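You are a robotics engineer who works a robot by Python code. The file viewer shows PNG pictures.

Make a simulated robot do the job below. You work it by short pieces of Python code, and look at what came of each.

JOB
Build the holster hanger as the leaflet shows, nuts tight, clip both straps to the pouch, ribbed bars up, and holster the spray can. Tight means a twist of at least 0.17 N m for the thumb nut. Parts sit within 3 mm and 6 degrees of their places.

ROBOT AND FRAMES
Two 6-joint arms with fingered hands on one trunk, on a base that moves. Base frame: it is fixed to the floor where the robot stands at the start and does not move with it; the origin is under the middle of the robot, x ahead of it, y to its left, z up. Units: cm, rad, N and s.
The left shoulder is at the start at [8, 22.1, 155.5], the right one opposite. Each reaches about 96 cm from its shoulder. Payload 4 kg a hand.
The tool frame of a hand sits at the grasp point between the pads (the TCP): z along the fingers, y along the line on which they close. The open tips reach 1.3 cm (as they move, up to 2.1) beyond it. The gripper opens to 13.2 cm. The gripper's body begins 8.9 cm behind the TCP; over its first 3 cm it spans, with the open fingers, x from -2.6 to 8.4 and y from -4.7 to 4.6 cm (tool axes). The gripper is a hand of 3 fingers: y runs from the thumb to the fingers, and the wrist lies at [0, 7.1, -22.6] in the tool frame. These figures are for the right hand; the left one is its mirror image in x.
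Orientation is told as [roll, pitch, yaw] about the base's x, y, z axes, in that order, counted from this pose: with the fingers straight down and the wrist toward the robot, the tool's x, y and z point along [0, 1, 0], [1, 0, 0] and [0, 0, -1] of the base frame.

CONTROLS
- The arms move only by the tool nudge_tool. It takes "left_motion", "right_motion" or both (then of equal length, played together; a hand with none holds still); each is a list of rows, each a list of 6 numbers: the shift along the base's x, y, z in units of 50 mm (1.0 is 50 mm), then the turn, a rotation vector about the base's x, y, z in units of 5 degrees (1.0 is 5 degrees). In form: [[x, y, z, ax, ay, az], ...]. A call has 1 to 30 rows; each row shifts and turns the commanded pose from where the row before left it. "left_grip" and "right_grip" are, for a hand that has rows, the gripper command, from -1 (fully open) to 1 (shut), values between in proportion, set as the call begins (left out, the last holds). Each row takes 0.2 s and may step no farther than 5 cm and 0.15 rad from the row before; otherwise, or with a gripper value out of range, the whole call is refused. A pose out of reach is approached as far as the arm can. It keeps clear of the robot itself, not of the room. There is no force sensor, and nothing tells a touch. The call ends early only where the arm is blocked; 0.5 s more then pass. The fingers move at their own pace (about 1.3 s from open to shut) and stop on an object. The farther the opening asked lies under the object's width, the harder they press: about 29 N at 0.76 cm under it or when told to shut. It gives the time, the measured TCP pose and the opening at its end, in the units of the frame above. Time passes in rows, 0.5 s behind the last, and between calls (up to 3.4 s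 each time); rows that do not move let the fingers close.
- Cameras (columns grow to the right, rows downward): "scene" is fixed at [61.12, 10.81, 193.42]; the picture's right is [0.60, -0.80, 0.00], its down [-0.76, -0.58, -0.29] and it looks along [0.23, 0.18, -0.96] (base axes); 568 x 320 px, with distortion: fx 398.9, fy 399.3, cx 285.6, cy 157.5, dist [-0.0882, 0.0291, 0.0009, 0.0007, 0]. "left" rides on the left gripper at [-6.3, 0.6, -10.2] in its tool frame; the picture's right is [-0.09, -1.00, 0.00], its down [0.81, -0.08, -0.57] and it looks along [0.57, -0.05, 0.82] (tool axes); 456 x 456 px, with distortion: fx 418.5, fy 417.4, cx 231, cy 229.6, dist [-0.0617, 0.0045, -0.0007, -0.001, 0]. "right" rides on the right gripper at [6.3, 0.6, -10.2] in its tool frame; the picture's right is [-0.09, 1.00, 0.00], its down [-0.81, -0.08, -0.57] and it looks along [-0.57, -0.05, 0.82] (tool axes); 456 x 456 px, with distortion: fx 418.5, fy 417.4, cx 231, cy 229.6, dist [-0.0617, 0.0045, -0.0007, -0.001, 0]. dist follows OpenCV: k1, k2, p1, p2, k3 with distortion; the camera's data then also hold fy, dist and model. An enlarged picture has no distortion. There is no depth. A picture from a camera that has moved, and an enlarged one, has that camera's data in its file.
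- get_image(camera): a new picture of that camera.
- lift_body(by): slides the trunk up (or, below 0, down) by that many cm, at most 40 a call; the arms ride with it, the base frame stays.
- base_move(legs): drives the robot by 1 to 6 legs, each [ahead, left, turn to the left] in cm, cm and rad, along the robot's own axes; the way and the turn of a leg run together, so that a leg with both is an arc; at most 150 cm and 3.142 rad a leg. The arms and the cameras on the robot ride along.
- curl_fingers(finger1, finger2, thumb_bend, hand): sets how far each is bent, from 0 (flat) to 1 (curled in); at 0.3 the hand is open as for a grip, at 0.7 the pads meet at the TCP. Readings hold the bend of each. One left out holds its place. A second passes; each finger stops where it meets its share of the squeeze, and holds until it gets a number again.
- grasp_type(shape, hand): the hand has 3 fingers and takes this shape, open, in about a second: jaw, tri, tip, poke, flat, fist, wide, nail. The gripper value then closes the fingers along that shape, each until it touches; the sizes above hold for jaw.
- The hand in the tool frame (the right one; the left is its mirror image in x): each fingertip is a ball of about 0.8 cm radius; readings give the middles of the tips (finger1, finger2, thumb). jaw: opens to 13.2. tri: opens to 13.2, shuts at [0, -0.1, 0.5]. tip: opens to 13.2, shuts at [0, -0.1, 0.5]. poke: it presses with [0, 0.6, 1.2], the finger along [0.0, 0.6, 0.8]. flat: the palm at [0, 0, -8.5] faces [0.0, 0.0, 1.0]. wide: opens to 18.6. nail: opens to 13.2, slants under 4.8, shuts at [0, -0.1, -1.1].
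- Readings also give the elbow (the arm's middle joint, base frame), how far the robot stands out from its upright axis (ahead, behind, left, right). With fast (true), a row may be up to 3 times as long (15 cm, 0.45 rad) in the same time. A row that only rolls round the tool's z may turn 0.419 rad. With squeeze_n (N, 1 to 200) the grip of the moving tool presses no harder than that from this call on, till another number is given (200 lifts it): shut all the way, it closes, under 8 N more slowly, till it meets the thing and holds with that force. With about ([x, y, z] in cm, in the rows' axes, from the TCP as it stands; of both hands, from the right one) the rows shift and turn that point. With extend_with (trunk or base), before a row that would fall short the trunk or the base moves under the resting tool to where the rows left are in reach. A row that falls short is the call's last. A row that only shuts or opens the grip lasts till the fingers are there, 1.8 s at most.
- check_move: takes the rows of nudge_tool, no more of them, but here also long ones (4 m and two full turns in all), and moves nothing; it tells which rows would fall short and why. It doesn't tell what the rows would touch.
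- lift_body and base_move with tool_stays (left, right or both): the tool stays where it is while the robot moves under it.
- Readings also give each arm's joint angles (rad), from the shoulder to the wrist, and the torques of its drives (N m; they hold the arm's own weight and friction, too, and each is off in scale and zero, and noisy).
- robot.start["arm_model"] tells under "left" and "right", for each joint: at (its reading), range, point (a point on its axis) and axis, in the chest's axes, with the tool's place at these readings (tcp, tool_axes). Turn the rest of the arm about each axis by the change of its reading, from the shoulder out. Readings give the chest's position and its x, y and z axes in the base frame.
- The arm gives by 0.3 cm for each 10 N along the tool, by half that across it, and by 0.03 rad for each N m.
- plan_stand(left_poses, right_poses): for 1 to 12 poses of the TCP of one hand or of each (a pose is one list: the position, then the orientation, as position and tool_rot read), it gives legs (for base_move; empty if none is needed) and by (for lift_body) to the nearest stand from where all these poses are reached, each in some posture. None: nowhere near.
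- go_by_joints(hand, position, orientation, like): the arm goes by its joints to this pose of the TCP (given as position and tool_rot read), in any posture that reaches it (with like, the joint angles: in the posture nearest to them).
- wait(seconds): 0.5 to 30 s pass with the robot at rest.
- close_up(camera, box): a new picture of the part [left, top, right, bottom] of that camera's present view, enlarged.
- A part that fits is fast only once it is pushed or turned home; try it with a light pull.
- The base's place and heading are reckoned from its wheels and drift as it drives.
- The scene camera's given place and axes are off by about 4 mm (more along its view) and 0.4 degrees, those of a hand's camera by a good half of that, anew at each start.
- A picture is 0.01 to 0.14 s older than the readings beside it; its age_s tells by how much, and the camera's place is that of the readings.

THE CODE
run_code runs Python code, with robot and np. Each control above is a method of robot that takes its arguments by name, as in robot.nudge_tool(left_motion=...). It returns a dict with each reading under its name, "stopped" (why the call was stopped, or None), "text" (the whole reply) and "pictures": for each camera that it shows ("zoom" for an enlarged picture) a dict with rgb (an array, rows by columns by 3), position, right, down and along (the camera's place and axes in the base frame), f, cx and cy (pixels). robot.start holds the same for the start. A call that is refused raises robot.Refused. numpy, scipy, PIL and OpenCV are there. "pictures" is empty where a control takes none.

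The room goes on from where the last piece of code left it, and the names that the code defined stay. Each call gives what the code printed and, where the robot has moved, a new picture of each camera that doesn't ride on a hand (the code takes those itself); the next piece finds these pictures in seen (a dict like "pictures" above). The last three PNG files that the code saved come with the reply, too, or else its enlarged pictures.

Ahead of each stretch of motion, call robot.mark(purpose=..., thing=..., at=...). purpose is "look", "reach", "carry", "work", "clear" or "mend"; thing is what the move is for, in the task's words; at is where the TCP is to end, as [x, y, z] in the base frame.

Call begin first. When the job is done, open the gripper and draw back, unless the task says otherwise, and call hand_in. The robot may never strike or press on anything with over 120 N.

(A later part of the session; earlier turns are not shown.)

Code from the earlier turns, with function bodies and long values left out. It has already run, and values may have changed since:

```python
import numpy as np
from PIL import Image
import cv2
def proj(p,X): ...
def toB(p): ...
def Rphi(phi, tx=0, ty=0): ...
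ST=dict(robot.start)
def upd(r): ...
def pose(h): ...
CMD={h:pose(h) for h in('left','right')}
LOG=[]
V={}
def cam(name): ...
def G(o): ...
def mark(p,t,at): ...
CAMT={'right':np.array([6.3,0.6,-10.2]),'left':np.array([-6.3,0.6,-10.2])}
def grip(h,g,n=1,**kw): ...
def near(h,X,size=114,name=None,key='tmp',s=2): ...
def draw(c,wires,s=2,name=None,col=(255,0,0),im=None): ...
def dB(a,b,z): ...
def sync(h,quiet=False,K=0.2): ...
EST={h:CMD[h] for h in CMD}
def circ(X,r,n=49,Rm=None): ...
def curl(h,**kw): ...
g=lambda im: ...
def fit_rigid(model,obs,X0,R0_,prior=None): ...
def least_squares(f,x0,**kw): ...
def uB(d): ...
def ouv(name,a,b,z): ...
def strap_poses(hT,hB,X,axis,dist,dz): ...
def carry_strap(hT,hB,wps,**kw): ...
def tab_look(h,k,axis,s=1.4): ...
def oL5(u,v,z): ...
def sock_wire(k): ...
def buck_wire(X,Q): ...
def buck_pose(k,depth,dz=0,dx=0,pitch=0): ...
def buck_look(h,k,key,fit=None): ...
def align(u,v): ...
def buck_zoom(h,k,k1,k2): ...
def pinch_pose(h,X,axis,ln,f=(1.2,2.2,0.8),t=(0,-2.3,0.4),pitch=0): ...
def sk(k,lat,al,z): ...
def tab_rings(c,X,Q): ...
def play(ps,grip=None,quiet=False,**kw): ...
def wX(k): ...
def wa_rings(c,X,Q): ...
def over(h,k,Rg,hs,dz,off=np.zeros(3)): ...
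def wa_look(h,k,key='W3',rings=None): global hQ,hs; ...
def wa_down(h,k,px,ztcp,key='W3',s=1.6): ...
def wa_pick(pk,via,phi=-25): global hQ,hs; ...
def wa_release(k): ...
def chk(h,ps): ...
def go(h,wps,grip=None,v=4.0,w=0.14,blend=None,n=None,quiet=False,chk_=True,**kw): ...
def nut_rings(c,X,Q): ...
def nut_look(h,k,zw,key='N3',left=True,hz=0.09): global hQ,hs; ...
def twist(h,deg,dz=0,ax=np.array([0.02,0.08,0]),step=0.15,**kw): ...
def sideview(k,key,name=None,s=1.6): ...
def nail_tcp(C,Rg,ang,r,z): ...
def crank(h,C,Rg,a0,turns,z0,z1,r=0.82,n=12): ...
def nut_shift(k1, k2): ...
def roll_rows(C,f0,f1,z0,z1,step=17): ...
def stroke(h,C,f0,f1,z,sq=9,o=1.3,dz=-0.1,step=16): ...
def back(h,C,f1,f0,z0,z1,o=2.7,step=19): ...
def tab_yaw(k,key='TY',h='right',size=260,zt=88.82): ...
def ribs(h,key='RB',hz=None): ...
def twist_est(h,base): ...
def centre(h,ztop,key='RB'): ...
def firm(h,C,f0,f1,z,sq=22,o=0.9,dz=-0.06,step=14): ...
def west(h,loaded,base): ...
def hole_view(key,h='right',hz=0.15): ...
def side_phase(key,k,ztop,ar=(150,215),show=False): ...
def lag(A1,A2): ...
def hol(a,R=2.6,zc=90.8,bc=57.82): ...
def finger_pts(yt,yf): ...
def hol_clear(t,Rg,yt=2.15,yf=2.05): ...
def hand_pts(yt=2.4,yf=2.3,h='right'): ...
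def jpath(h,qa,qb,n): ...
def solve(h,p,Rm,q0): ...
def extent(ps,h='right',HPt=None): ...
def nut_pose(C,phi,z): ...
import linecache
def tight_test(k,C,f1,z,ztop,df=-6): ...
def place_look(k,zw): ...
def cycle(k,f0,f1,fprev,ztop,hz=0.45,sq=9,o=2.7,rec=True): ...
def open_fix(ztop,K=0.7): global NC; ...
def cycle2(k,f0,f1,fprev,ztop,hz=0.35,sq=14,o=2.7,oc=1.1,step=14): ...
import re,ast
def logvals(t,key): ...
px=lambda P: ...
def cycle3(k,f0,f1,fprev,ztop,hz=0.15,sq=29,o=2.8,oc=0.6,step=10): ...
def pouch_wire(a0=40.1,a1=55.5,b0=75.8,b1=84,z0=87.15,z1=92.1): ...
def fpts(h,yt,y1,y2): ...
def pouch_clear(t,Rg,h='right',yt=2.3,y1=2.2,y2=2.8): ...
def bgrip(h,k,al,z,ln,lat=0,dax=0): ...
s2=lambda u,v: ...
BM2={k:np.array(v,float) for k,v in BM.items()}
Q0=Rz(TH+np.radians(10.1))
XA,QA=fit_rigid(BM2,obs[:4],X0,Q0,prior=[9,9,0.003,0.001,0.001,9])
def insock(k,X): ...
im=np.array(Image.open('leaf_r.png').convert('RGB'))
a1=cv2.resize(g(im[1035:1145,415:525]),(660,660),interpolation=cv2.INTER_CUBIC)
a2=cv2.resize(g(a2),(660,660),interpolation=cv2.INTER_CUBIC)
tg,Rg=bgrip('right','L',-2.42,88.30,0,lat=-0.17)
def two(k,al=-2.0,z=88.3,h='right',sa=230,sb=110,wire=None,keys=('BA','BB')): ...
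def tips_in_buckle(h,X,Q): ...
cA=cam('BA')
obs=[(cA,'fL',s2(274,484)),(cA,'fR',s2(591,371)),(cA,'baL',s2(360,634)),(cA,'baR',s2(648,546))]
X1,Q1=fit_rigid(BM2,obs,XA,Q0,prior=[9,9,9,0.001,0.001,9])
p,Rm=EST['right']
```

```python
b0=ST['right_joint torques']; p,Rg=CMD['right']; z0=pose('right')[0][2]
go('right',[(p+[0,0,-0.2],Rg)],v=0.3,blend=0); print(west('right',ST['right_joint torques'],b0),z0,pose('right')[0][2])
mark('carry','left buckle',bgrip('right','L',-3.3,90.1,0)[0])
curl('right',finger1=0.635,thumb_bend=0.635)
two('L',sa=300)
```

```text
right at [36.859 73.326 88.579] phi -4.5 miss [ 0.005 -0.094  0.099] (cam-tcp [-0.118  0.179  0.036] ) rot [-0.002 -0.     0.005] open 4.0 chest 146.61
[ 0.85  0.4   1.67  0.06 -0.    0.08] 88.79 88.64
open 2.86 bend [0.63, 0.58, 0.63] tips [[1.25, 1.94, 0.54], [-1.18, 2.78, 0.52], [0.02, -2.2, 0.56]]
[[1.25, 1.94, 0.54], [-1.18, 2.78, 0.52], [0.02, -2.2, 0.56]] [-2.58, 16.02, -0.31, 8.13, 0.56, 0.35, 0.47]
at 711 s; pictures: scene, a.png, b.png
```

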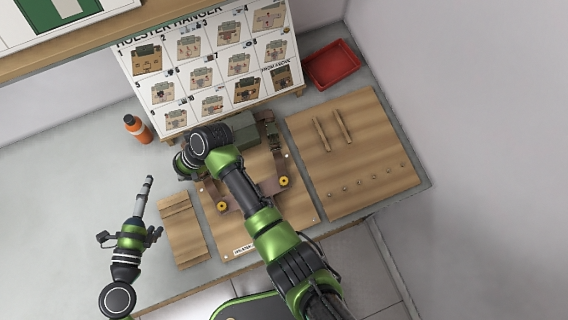

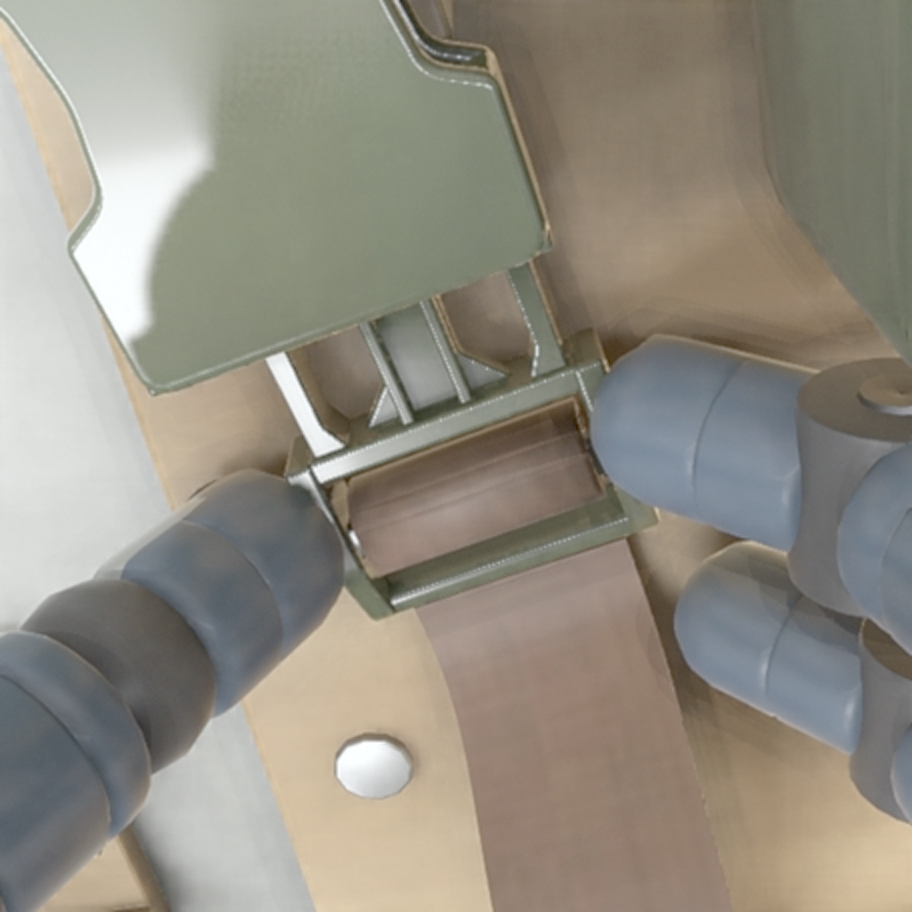

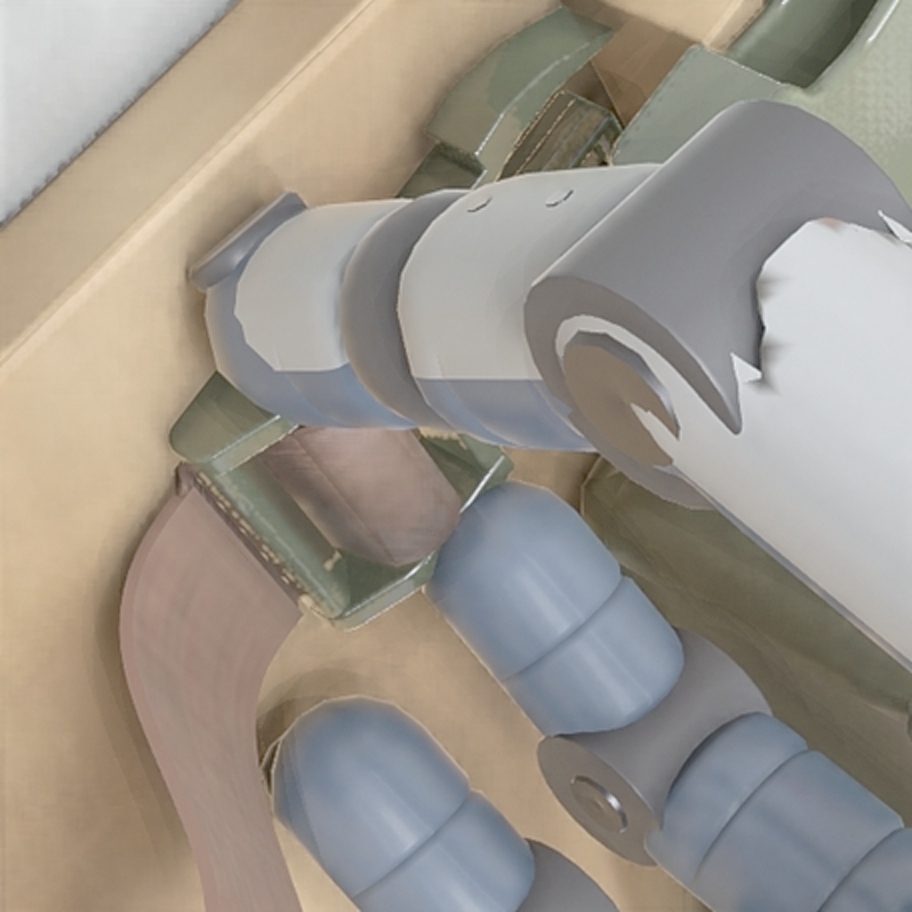

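```python
p,Rg=CMD['right']; u=uB(100.1)
go('right',[(p-0.5*u+[0,0,0.35],Rg),(p-2.15*u+[0,0,0.7],Rg)],v=0.6)
two('L',al=-2.6,z=88.6,sa=330,sb=130)
```

```text
sim right rows 6 worst 0.01 margin 0.58 jump 0.04 q [-0.373  0.439  0.     1.172  0.649 -1.43   1.81 ]
right at [37.234 71.174 89.287] phi -4.6 miss [-0.012 -0.179  0.04 ] (cam-tcp [-0.017 -0.081 -0.002] ) rot [-0.001 -0.002  0.003] open 2.26 chest 146.74
[[1.25, 1.94, 0.54], [-1.18, 2.78, 0.52], [0.01, -1.61, 0.38]] [-1.21, 17.47, 1.02, 9.49, 0.64, 0.18, 0.47]
at 712 s; pictures: scene, a.png, b.png
```

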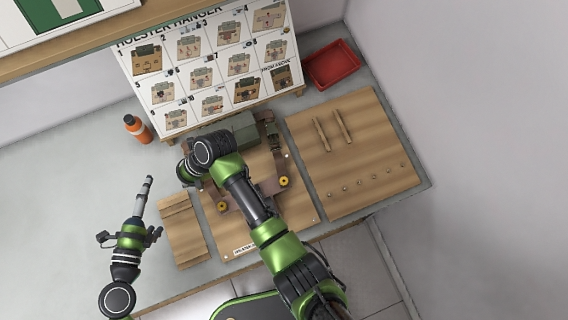

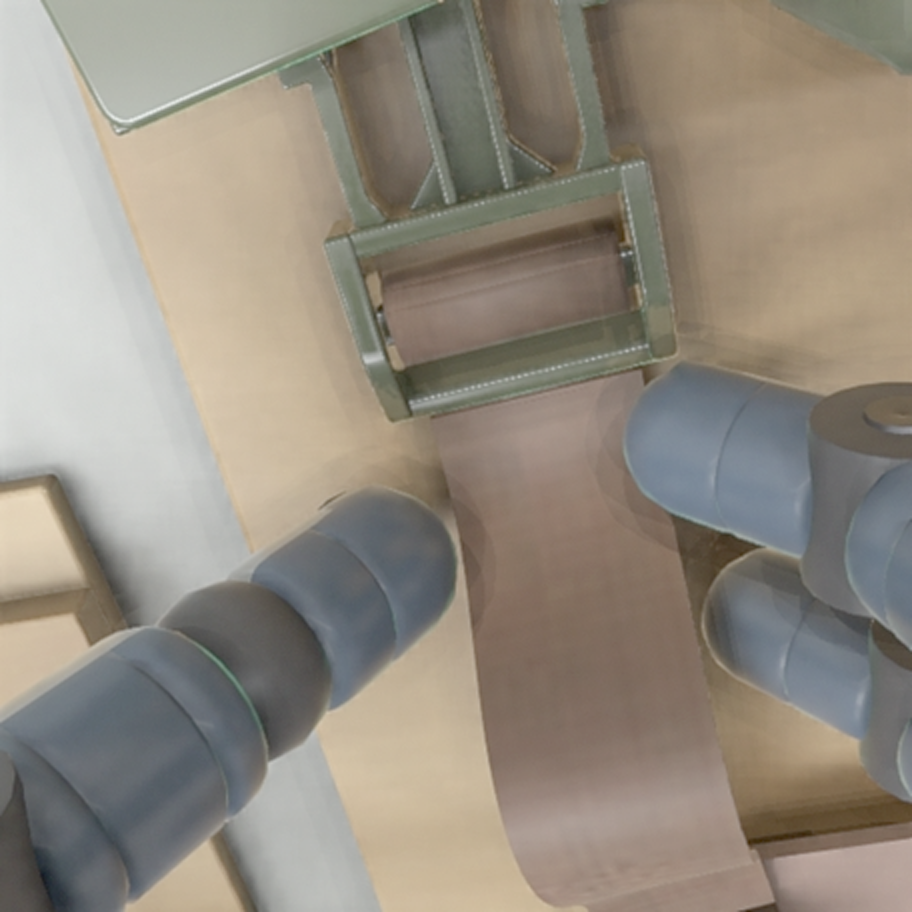

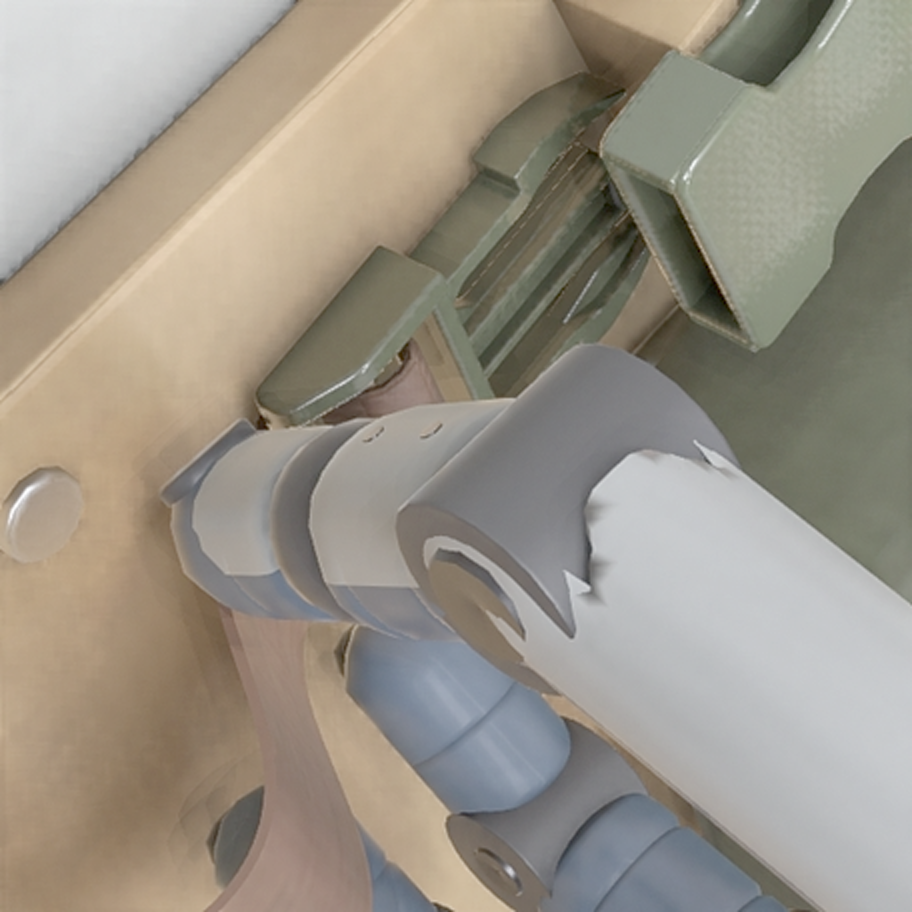

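```python
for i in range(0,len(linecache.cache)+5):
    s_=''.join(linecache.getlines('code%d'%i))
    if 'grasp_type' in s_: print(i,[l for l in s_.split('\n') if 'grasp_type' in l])
seen_=set()
for t in LOG:
    for h in('left','right'):
        m=re.search(h+r'_shape: (\w+)\n'+h+r'_bend: (.*)\n'+h+r'_fingertips: (.*)\n',t)
        if m and m.group(1)!='jaw' and m.group(0) not in seen_: seen_.add(m.group(0)); print(h,m.groups(),re.search(h+r'_opening: (.*)\n',t).group(1))
```

```text
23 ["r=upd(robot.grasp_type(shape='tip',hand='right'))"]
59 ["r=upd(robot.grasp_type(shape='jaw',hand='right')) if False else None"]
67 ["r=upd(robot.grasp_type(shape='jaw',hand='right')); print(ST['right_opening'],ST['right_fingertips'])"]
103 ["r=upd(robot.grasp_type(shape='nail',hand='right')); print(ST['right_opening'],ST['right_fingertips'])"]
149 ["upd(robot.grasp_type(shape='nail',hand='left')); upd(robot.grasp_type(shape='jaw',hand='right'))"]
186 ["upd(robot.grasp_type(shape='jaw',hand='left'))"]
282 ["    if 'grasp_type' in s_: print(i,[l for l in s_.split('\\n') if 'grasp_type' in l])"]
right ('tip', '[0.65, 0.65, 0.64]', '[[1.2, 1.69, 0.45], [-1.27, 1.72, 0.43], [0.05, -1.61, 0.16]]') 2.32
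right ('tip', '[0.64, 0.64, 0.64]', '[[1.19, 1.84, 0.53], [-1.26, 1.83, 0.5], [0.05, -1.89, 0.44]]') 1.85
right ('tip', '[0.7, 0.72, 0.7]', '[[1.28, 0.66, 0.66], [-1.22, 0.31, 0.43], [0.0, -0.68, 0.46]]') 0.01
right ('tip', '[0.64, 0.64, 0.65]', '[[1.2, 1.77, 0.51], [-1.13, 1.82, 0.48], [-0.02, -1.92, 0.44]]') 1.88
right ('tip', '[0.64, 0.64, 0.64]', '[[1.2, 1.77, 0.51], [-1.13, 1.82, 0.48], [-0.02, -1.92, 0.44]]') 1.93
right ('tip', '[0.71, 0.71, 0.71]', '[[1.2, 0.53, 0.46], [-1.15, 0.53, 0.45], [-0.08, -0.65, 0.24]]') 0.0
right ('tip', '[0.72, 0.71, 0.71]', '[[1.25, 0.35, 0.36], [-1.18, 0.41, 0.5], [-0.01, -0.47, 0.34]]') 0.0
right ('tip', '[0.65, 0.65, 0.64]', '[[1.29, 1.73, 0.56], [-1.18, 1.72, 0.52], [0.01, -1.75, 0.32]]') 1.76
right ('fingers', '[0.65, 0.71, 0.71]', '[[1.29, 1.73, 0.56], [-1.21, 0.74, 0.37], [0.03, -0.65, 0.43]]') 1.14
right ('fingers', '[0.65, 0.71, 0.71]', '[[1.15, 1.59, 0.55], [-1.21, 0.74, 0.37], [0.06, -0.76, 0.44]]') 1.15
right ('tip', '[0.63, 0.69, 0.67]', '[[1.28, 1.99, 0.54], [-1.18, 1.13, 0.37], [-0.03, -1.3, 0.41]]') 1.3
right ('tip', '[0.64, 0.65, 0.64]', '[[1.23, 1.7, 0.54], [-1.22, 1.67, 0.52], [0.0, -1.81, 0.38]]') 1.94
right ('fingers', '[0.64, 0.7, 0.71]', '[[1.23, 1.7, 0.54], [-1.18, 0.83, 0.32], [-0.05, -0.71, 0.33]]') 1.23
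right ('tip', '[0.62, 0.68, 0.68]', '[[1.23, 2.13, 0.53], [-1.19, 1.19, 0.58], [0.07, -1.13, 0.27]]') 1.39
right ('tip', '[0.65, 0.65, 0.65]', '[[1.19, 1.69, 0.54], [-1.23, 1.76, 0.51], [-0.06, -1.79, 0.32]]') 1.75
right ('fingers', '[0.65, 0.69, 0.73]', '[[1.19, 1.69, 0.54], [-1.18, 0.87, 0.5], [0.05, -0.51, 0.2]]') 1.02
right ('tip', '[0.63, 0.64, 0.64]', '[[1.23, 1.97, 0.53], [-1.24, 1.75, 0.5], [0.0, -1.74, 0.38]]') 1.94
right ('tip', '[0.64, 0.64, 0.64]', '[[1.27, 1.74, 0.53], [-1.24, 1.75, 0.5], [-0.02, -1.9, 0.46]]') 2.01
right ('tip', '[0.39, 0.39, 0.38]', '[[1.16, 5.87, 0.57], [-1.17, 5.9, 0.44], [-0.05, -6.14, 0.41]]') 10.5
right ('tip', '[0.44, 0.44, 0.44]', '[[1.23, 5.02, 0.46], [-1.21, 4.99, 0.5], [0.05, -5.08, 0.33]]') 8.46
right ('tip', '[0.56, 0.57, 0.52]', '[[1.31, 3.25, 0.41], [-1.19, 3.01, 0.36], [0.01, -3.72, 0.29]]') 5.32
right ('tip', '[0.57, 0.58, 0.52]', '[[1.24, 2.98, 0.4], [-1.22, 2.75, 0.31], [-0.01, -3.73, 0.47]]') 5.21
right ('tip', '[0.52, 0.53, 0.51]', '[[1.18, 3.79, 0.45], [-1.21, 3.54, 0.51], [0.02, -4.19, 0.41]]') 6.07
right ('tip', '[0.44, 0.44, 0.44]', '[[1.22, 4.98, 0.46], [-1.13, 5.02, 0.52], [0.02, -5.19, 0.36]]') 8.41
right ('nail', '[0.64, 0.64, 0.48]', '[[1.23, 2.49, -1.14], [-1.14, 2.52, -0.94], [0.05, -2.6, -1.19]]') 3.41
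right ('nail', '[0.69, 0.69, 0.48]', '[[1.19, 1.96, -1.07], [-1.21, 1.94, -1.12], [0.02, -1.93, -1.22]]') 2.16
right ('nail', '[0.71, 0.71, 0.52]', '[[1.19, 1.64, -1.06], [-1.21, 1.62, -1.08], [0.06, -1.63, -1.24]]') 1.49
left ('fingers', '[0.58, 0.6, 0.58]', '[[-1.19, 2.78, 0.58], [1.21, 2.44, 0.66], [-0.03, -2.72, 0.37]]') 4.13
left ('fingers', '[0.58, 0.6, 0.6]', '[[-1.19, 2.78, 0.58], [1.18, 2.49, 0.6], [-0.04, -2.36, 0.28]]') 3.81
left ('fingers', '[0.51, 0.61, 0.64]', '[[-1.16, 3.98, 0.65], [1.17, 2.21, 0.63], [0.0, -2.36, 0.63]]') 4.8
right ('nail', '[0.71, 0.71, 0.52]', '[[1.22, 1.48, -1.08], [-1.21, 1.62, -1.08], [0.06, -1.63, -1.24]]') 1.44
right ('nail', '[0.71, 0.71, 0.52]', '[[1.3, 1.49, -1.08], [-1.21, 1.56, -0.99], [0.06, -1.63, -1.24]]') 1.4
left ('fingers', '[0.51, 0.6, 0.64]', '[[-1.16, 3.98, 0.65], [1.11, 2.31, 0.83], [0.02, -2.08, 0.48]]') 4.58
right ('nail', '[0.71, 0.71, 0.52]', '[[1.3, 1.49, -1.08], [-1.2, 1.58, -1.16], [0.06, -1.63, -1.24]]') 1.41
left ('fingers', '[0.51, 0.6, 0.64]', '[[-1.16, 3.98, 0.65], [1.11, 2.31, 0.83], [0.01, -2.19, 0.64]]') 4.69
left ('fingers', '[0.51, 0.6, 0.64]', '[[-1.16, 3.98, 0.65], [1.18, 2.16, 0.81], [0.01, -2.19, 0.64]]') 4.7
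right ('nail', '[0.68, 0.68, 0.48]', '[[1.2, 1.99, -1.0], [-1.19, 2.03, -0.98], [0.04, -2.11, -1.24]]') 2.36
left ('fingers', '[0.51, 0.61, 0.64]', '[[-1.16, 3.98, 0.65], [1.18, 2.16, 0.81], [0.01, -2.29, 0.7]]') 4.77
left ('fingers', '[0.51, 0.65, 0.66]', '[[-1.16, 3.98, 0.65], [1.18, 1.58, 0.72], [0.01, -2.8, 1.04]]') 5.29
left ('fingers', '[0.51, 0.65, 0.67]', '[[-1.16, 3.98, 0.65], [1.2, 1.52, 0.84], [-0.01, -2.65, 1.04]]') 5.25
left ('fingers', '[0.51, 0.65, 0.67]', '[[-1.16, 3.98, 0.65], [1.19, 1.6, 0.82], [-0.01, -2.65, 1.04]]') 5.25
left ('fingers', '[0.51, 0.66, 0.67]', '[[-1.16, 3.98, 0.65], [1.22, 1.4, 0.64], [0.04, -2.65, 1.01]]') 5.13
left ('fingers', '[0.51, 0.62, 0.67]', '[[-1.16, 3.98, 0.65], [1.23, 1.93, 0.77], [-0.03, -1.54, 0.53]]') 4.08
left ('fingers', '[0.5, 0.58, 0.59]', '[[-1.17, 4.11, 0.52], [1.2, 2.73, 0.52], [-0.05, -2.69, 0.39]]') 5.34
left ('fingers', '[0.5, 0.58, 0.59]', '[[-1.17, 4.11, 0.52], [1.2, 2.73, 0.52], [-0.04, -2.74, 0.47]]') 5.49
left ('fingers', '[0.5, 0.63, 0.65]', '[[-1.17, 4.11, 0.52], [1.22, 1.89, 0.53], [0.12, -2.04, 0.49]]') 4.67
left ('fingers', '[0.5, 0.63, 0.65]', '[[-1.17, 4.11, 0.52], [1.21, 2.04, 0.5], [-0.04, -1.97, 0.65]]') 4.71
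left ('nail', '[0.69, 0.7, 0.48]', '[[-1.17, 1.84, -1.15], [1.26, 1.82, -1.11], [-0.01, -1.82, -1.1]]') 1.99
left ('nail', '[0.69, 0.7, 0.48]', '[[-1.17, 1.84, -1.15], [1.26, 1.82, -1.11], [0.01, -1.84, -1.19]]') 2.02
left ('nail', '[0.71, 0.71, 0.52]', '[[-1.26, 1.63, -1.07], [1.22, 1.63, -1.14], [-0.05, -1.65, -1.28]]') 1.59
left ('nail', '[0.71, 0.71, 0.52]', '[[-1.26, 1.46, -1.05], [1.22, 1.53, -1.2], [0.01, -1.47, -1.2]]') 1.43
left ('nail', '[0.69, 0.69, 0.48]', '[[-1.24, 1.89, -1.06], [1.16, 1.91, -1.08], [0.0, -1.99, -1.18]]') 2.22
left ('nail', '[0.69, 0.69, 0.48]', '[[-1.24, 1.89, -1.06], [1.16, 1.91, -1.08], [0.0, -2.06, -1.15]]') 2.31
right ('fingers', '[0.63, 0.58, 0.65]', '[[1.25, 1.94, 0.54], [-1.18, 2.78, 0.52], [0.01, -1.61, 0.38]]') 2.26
at 712 s; pictures: none, as the robot has not moved
```

```python
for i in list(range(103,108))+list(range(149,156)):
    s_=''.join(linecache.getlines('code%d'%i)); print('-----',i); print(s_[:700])
ims=[cv2.resize(g(V[k]['rgb']),(456,456)) for k in ['R7','R7o','R8','R8o','L9','L10']]
Image.fromarray(np.vstack([np.hstack(ims[:3]),np.hstack(ims[3:6])])).save('b.png')
```

```text
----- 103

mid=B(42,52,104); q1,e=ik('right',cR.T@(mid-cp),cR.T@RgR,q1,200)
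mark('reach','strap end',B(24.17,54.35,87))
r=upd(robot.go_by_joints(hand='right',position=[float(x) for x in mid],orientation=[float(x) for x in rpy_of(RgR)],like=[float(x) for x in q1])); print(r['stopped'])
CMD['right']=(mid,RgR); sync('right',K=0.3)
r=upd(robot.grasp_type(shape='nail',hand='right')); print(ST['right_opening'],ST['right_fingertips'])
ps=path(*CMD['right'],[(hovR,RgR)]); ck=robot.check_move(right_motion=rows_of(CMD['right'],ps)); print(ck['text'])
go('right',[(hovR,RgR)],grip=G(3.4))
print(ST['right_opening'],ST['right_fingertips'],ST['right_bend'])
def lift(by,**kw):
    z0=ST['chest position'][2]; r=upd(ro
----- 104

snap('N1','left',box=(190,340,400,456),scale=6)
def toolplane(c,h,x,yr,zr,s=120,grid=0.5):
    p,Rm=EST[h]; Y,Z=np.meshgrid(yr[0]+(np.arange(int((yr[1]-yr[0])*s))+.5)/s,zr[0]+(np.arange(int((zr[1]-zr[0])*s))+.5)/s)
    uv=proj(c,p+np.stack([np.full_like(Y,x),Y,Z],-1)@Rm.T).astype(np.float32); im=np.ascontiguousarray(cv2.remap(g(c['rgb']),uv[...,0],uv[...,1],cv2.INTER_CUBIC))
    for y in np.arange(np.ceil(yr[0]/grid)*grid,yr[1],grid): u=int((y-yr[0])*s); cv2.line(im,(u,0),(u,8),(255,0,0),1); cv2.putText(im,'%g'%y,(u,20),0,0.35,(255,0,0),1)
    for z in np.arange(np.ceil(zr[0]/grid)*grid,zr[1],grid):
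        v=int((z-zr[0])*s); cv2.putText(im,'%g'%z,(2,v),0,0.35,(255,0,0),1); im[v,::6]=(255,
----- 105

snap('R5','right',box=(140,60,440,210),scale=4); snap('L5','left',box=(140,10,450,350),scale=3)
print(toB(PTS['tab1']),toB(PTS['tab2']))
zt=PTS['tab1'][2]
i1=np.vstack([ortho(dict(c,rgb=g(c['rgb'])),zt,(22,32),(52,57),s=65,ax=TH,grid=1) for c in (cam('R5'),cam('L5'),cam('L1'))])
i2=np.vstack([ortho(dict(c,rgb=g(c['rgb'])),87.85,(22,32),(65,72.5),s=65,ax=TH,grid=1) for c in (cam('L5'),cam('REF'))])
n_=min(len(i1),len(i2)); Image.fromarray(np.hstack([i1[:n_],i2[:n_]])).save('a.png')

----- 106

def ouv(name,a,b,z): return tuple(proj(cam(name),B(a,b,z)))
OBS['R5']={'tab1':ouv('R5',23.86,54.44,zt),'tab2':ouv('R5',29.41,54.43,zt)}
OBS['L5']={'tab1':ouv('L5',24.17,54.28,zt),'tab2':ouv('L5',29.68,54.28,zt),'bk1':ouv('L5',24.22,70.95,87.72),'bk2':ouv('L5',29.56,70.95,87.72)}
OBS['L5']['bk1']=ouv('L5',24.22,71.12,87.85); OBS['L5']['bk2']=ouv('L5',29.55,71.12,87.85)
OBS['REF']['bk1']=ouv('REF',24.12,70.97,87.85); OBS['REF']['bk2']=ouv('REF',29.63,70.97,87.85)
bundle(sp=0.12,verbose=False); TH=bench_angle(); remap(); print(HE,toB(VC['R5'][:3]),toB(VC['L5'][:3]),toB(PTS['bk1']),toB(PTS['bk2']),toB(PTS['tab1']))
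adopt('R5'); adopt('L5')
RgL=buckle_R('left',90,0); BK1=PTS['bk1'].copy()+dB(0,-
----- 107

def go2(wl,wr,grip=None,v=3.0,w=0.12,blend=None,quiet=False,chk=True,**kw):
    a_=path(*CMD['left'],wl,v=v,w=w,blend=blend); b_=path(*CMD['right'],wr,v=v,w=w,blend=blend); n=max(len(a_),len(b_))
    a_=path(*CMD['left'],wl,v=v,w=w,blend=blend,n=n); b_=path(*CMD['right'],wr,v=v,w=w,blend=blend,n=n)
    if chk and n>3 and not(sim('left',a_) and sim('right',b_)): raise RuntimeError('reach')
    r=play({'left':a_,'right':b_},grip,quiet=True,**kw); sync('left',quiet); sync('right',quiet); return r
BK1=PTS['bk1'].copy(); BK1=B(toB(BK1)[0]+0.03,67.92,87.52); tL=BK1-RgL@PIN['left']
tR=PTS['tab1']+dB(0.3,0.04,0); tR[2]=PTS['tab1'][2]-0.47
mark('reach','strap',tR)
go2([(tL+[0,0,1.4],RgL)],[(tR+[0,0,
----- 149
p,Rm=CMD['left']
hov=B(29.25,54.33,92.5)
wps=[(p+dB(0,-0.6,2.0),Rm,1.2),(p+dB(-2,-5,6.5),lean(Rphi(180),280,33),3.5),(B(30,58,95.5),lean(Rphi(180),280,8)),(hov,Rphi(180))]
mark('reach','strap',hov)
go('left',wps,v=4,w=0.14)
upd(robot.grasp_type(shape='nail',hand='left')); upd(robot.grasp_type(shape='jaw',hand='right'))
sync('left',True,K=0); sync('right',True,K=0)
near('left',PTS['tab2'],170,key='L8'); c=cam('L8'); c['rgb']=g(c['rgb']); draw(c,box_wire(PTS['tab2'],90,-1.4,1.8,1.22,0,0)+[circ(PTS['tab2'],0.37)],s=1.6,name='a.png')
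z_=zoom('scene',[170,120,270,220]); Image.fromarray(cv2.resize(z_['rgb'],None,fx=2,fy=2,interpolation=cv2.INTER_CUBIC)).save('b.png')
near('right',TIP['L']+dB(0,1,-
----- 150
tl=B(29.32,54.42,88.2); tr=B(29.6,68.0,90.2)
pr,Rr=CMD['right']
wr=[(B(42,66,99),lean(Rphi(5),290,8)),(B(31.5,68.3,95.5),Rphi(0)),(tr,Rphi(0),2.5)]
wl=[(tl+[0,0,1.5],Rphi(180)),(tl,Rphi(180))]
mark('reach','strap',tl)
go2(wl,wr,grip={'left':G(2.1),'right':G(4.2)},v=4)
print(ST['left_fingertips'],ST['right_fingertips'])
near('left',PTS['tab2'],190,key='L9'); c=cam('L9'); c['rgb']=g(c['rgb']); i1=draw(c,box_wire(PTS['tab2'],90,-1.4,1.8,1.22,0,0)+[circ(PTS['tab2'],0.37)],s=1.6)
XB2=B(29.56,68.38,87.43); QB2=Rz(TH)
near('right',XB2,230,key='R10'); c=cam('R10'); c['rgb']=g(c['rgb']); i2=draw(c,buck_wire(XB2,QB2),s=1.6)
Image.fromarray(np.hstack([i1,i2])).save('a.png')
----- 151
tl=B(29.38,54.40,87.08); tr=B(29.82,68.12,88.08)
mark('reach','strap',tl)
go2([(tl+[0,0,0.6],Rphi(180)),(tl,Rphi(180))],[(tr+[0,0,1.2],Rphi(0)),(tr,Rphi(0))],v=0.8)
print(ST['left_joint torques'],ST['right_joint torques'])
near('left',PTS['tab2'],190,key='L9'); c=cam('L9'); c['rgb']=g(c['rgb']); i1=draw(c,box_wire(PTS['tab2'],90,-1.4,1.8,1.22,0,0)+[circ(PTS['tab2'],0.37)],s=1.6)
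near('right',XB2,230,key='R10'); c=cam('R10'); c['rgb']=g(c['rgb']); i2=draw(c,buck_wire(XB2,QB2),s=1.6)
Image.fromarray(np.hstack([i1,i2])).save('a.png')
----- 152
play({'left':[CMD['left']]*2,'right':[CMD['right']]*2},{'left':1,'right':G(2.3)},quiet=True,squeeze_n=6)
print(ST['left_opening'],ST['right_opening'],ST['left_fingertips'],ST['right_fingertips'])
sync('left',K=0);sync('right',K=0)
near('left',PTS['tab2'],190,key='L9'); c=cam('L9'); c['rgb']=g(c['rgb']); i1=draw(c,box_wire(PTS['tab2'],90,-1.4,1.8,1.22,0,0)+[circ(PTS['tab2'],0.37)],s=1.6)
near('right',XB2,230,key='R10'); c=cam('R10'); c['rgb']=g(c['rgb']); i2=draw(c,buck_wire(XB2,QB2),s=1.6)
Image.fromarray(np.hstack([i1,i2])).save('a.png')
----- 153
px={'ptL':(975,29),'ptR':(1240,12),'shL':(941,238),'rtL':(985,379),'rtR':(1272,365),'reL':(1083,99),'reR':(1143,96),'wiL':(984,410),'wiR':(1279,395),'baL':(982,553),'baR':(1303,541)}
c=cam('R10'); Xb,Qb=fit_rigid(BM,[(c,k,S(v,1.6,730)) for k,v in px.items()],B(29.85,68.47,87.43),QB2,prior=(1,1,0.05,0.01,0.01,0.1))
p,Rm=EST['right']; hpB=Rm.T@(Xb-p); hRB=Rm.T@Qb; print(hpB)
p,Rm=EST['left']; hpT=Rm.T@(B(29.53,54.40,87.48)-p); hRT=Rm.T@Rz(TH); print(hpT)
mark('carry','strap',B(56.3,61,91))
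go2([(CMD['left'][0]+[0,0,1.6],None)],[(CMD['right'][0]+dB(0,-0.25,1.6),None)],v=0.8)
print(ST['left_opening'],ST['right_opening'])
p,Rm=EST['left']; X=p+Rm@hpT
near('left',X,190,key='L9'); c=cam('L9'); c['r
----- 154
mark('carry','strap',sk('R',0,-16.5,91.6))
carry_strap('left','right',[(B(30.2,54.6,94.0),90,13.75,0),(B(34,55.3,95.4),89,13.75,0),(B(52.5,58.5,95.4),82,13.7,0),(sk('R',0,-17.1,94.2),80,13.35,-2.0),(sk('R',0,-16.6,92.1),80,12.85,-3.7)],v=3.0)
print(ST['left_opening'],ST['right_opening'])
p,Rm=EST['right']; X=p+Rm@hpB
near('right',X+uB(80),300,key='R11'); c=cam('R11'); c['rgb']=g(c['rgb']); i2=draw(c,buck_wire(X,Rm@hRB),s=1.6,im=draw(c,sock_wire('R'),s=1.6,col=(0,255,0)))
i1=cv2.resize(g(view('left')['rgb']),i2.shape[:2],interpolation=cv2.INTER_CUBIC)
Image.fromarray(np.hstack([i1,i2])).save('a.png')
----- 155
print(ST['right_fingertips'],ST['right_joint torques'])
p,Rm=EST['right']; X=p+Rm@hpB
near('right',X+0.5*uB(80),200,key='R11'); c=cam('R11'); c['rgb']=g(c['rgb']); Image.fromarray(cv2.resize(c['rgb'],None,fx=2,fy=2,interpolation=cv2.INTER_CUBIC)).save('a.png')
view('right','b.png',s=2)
at 712 s; pictures: b.png
```

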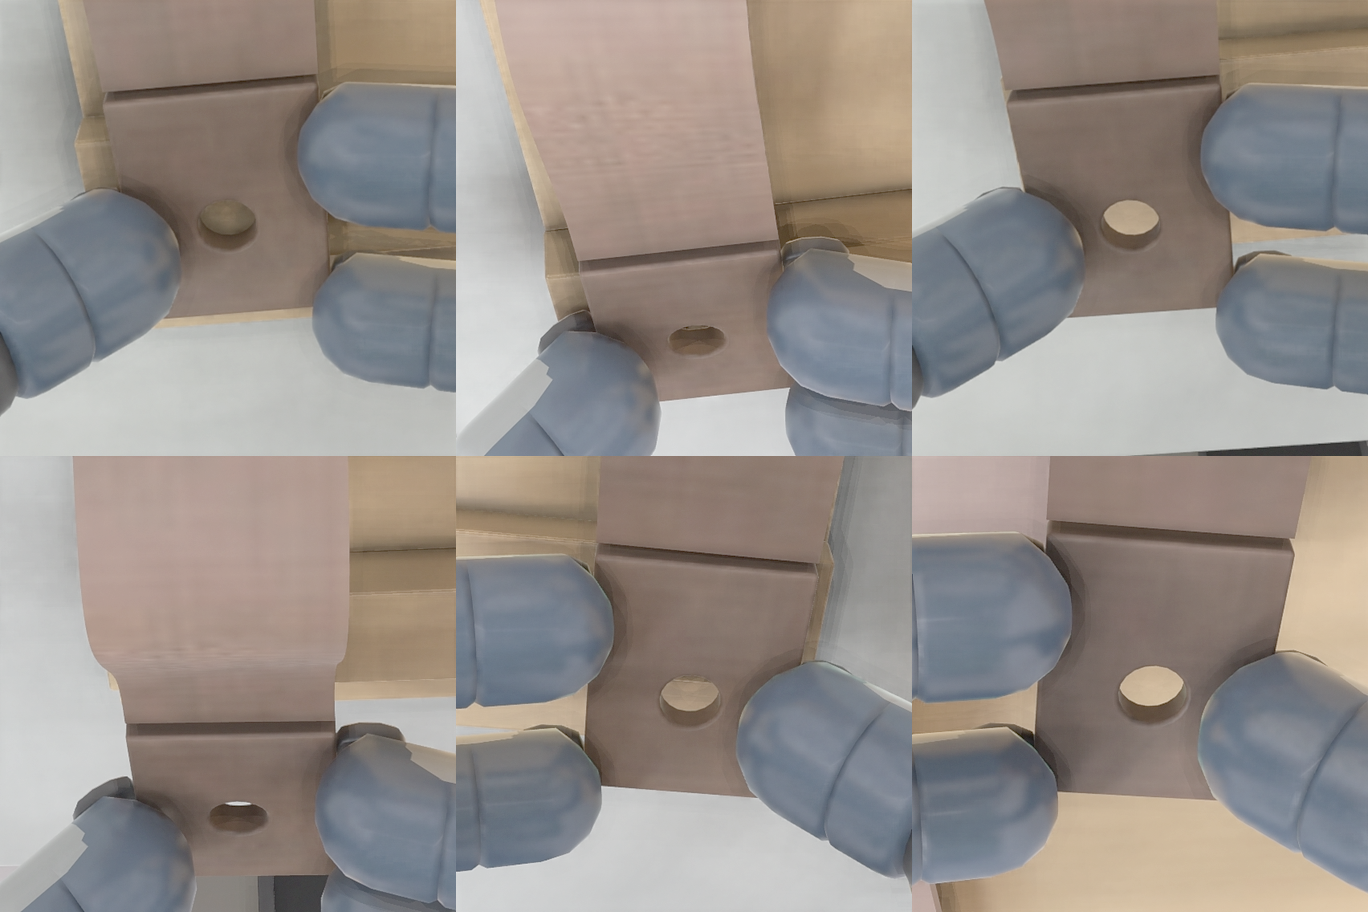

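```python
cA=cam('BA')
obs=[(cA,'fL',s2(326,240)),(cA,'fR',s2(648,160)),(cA,'baL',s2(392,420)),(cA,'baR',s2(678,356))]
X1,Q1=fit_rigid(BM2,obs,XA,Q0,prior=[9,9,9,0.001,0.001,9]); print(insock('L',X1))
def npts(h,yt,y1,y2):
    P=[]; sx=1 if h=='right' else -1
    for s_ in np.arange(0,4.8,0.25):
        r=0.83+0.1*min(s_,1)+(0.12 if 1.5<s_<2.8 else 0)+(0.2 if s_>3.9 else 0)
        P+=[(0,-yt-0.866*s_,-1.2-0.5*s_,r),(1.22*sx,y1+0.866*s_,-1.1-0.5*s_,r),(-1.22*sx,y2+0.866*s_,-1.1-0.5*s_,r)]
    return np.array(P)
def pouch_n(t,Rg,h,y=2.05):
    F=npts(h,y,y,y); X=toB(t+F[:,:3]@Rg.T); r=0.85
    d=np.c_[np.maximum(np.maximum(40.1+r-X[:,0],X[:,0]-55.5+r),0),np.maximum(75.8+r-X[:,1],0),np.maximum(X[:,2]-92.1+r,0)]
    return round(float((np.linalg.norm(d,axis=1)-r-F[:,3]).min()),2)
for h,f0,ys in(('right',10.1,(0,-7,-14)),('left',190.1,(0,-7))):
    for yw in ys:
        Rg=Rphi(f0+yw); sx=1 if h=='right' else -1
        out=[]
        for front,z_,y in((-1.7,87.55,2.5),(-2.0,89.55,2.05),(-1.5,89.55,2.05),(-1.0,89.55,2.05)):
            n1=Rg@np.array([1.22*sx,1.65,0]); t=sk('L',0,front-0.35,z_)-uB(100.1)*(n1@uB(100.1))
            out.append((front,pouch_n(t,Rg,h,y)))
        print(h,yw,out)
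```

```text
pos [37.52  74.746 87.436] rot deg [ 0.001 -0.003  3.075] res [ 0.8 -0.   0.1 -0.3 -0.8  0.7 -0.3 -0.4]
[ 0.61 -1.76 87.44]
right 0 [(-1.7, -0.84), (-2.0, 0.06), (-1.5, -0.4), (-1.0, -0.84)]
right -7 [(-1.7, -0.26), (-2.0, 0.3), (-1.5, -0.17), (-1.0, -0.63)]
right -14 [(-1.7, 0.23), (-2.0, 0.51), (-1.5, 0.03), (-1.0, -0.43)]
left 0 [(-1.7, 0.36), (-2.0, 1.22), (-1.5, 0.77), (-1.0, 0.3)]
left -7 [(-1.7, 1.35), (-2.0, 1.91), (-1.5, 1.43), (-1.0, 0.94)]
at 712 s; pictures: none, as the robot has not moved
```

```python
def nail_pose(h,X,Q,yw,Y1,zt,yn=1.65):
    """TCP so that finger1's nail meets the frame's side at Y1; nail tips at height zt; yw = hand's yaw against the buckle (towards the rear on the fingers' side)"""
    ax=np.degrees(np.arctan2(*toB(Q[:,1])[1::-1])); sx=1 if h=='right' else -1
    Rg=Rphi(ax-90-yw if h=='right' else ax+90+yw)
    n1=Q.T@Rg@np.array([1.22*sx,yn,0]); nt=Q.T@Rg@np.array([0,-yn,0])
    t=X+Q@np.array([-(n1[0]+nt[0])/2,Y1-n1[1],0]); t[2]=zt; return t,Rg
for yw in(7,10,14):
    t,Rg=nail_pose('right',X1,Q1,yw,-0.5,87.55)
    print(yw,toB(t),pouch_n(t,Rg,'right',2.55),pouch_n(t+[0,0,2.5],Rg,'right',2.55),[((t+Rg@np.array(v)-X1)@Q1)[:2].round(2) for v in([1.22,1.55,0],[-1.22,1.55,0],[0,-1.55,0])])
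```

```text
7 [37.527 73.234 87.55 ] 0.58 0.68 [array([ 1.61, -0.49]), array([ 1.32, -2.91]), array([-1.61, -1.32])]
10 [37.49  73.327 87.55 ] 0.7 0.76 [array([ 1.63, -0.48]), array([ 1.21, -2.89]), array([-1.63, -1.15])]
14 [37.442 73.455 87.55 ] 0.85 0.86 [array([ 1.65, -0.48]), array([ 1.06, -2.84]), array([-1.65, -0.91])]
at 712 s; pictures: none, as the robot has not moved
```

```python
tg,Rg=nail_pose('right',X1,Q1,12,-0.5,87.55)
mark('mend','left buckle',tg)
p,Rm=CMD['right']
go('right',[(p+dB(0.1,0.5,1.2),None),(tg+dB(0,-0.2,3.0),Rg)],v=1.5)
upd(robot.grasp_type(shape='nail',hand='right'))
grip('right',G(3.5),1)
go('right',[(tg+[0,0,0.75],Rg)],v=0.9)
two('L',al=-2.6,z=88.2,sa=300,sb=110)
```

```text
right at [37.439 73.182 90.536] phi -9.0 miss [-0.134 -0.043 -0.069] (cam-tcp [-0.093  0.177 -0.119] ) rot [ 0.001 -0.    -0.001] open 2.23 chest 146.74
open 3.43 bend [0.64, 0.63, 0.48] tips [[1.14, 2.46, -1.1], [-1.19, 2.64, -0.97], [-0.03, -2.58, -1.15]]
right at [37.481 73.402 88.298] phi -9.1 miss [ 0.076  0.057 -0.01 ] (cam-tcp [-0.105  0.151 -0.079] ) rot [ 0.001 -0.    -0.001] open 3.44 chest 146.74
[[1.14, 2.46, -1.1], [-1.19, 2.64, -0.97], [-0.03, -2.58, -1.15]] [-2.23, 18.94, 0.4, 8.43, 0.64, 0.29, 0.37]
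at 718 s; pictures: scene, a.png, b.png
```

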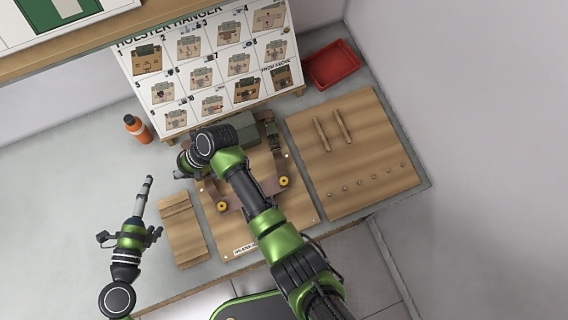

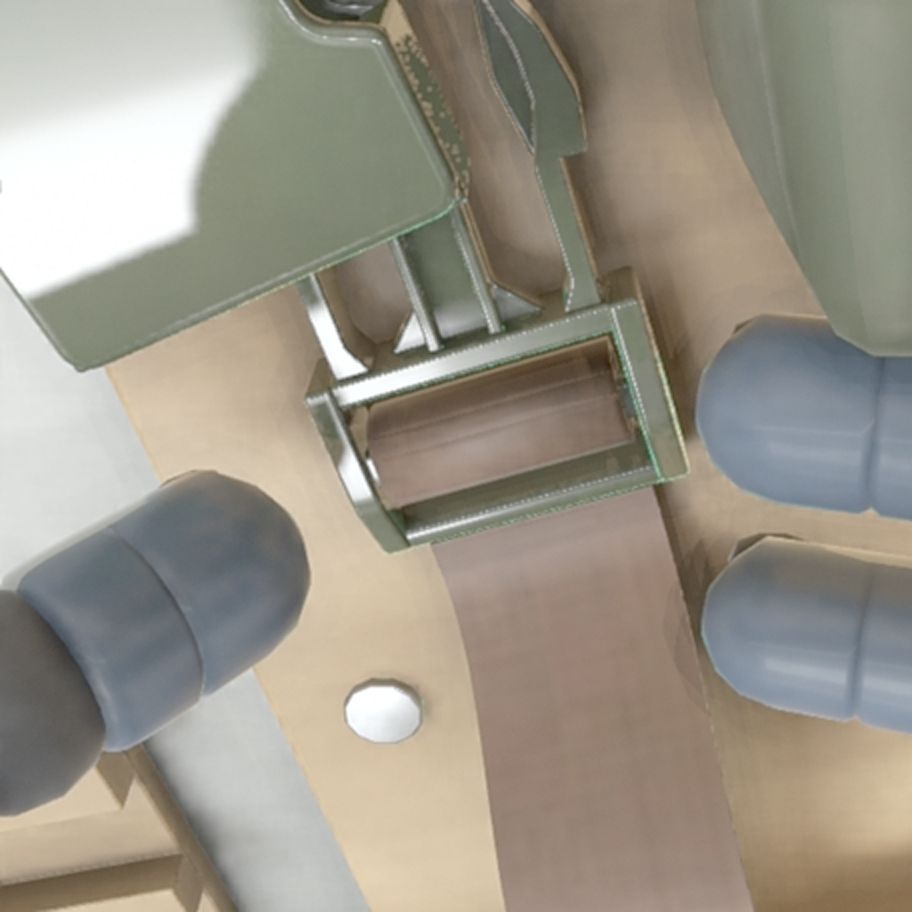

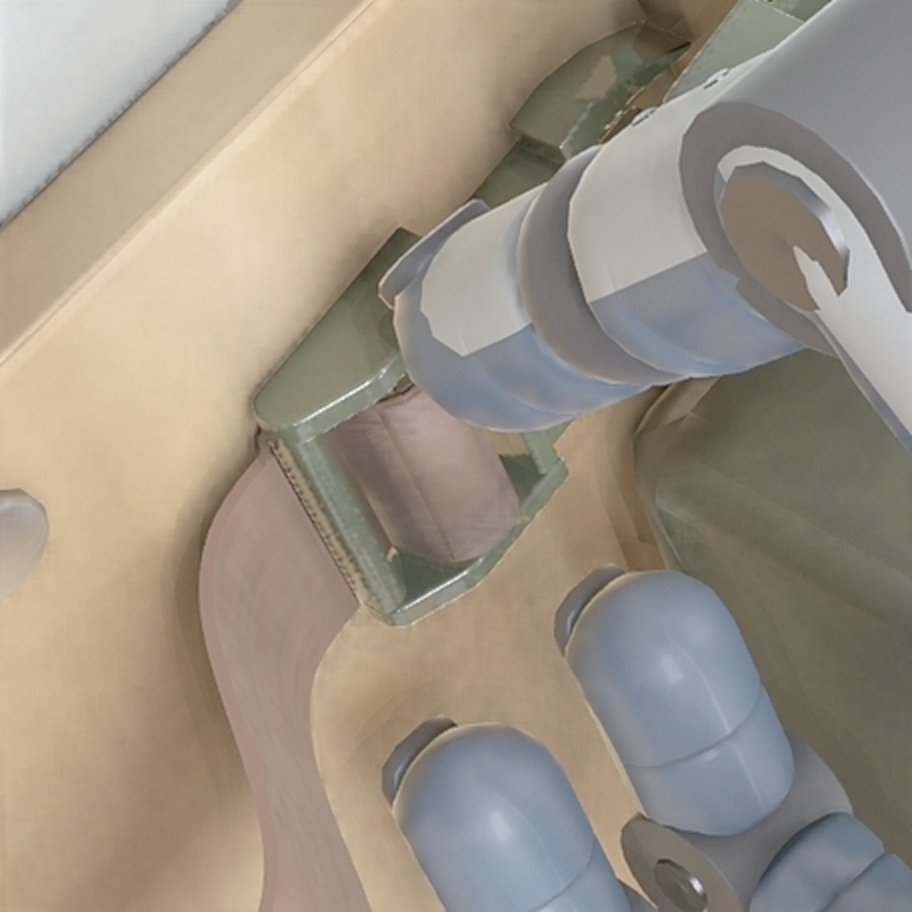

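```python
cB=cam('BB'); cA=cam('BA'); p,Rm=EST['right']; tips=np.array(ST['right_fingertips'])
ball_px=[(668,659),(492,815)]
W=[]
for tp in tips:
    Xc=p+Rm@tp; d=Xc-cB['position']; d/=np.linalg.norm(d); e1=np.cross(d,[0,0,1]); e1/=np.linalg.norm(e1); W.append(circ(Xc,0.83,Rm=np.c_[e1,np.cross(d,e1),d]))
def res(x):
    w,d,du,dv=x; o=[]
    for tp,sg,uv in zip(tips,(-1,-1,1),((580,589),(409,740),(423,243))):
        o+=list(proj(cB,p+Rm@(tp+[0,sg*w,d]))*2+0.5+[du,dv]-np.array(uv))
    return o+[du/3,dv/3]
so=least_squares(res,[0.4,1.1,0,0]); print(so.x,so.fun)
draw(dict(cB,rgb=g(cB['rgb'])),W+buck_wire(X1,Q1),s=2,name='b.png')
obs=[(cA,'fL',s2(305,400)),(cA,'fR',s2(638,300)),(cA,'baL',s2(386,551)),(cA,'baR',s2(690,474))]
X2,Q2=fit_rigid(BM2,obs,X1,Q1,prior=[9,9,9,0.001,0.001,9]); print(tips_in_buckle('right',X2,Q2))
obs=[(cB,'fR',s2(567,463)),(cB,'baL',s2(296,441)),(cB,'baR',s2(400,626)),(cB,'bbL',s2(255,405)),(cB,'fbL',s2(402,227))]
X3,Q3=fit_rigid(BM2,obs,X2,Q2,prior=[0.003,0.3,9,0.001,0.001,0.01]); print(tips_in_buckle('right',X3,Q3))
```

```text
[ -0.1     1.108   9.709 -14.143] [ 2.905 -2.569 -3.258  3.531 -0.726  0.609  3.236 -4.714]
pos [37.447 74.683 87.446] rot deg [ 0.009 -0.006  3.546] res [ 0.6 -1.5 -0.1 -0.6  0.6  2.1 -1.1  0.3]
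[[ 2.6  -0.7   1.95]
 [ 2.27 -3.02  1.82]
 [-2.57 -0.75  2.  ]]
pos [37.46  74.661 87.626] rot deg [-0.015  0.076  4.799] res [ 3.4  4.2 -2.3 -4.2  5.1  2.1 -6.1 -0.4  0.2 -1.3]
[[ 2.57 -0.74  1.78]
 [ 2.19 -3.04  1.64]
 [-2.6  -0.67  1.82]]
at 718 s; pictures: b.png
```

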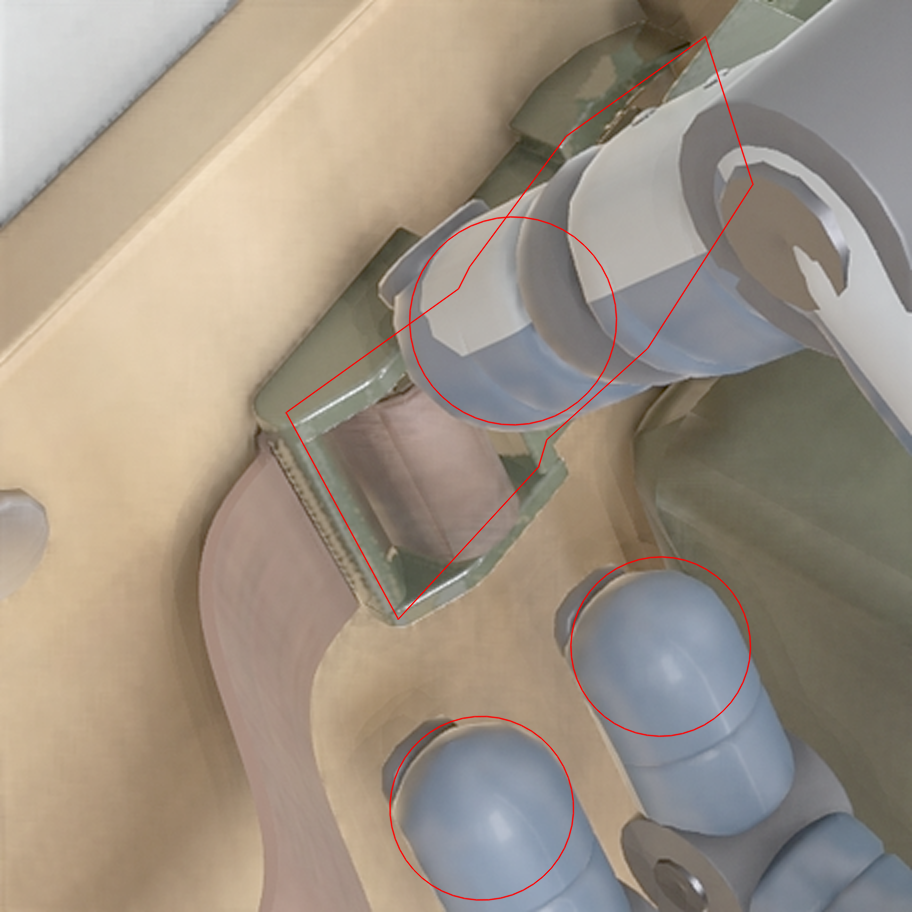

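```python
p,Rg=CMD['right']
go('right',[(p+[0,0,-0.8],Rg)],v=0.5,blend=0)
grip('right',G(1.7),2,squeeze_n=14)
two('L',al=-2.6,z=88.0,sa=300,sb=110)
```

```text
right at [37.49  73.404 87.483] phi -9.0 miss [ 0.047  0.01  -0.075] (cam-tcp [-0.17   0.105 -0.074] ) rot [ 0.001 -0.001  0.   ] open 3.44 chest 146.74
open 2.17 bend [0.67, 0.71, 0.48] tips [[1.15, 2.1, -0.95], [-1.2, 1.47, -1.29], [0.01, -1.99, -1.31]]
[[1.15, 2.1, -0.95], [-1.2, 1.47, -1.29], [0.01, -1.99, -1.31]] [-1.79, 17.81, 0.07, 7.51, 0.25, 0.12, 0.54]
at 720 s; pictures: scene, a.png, b.png
```

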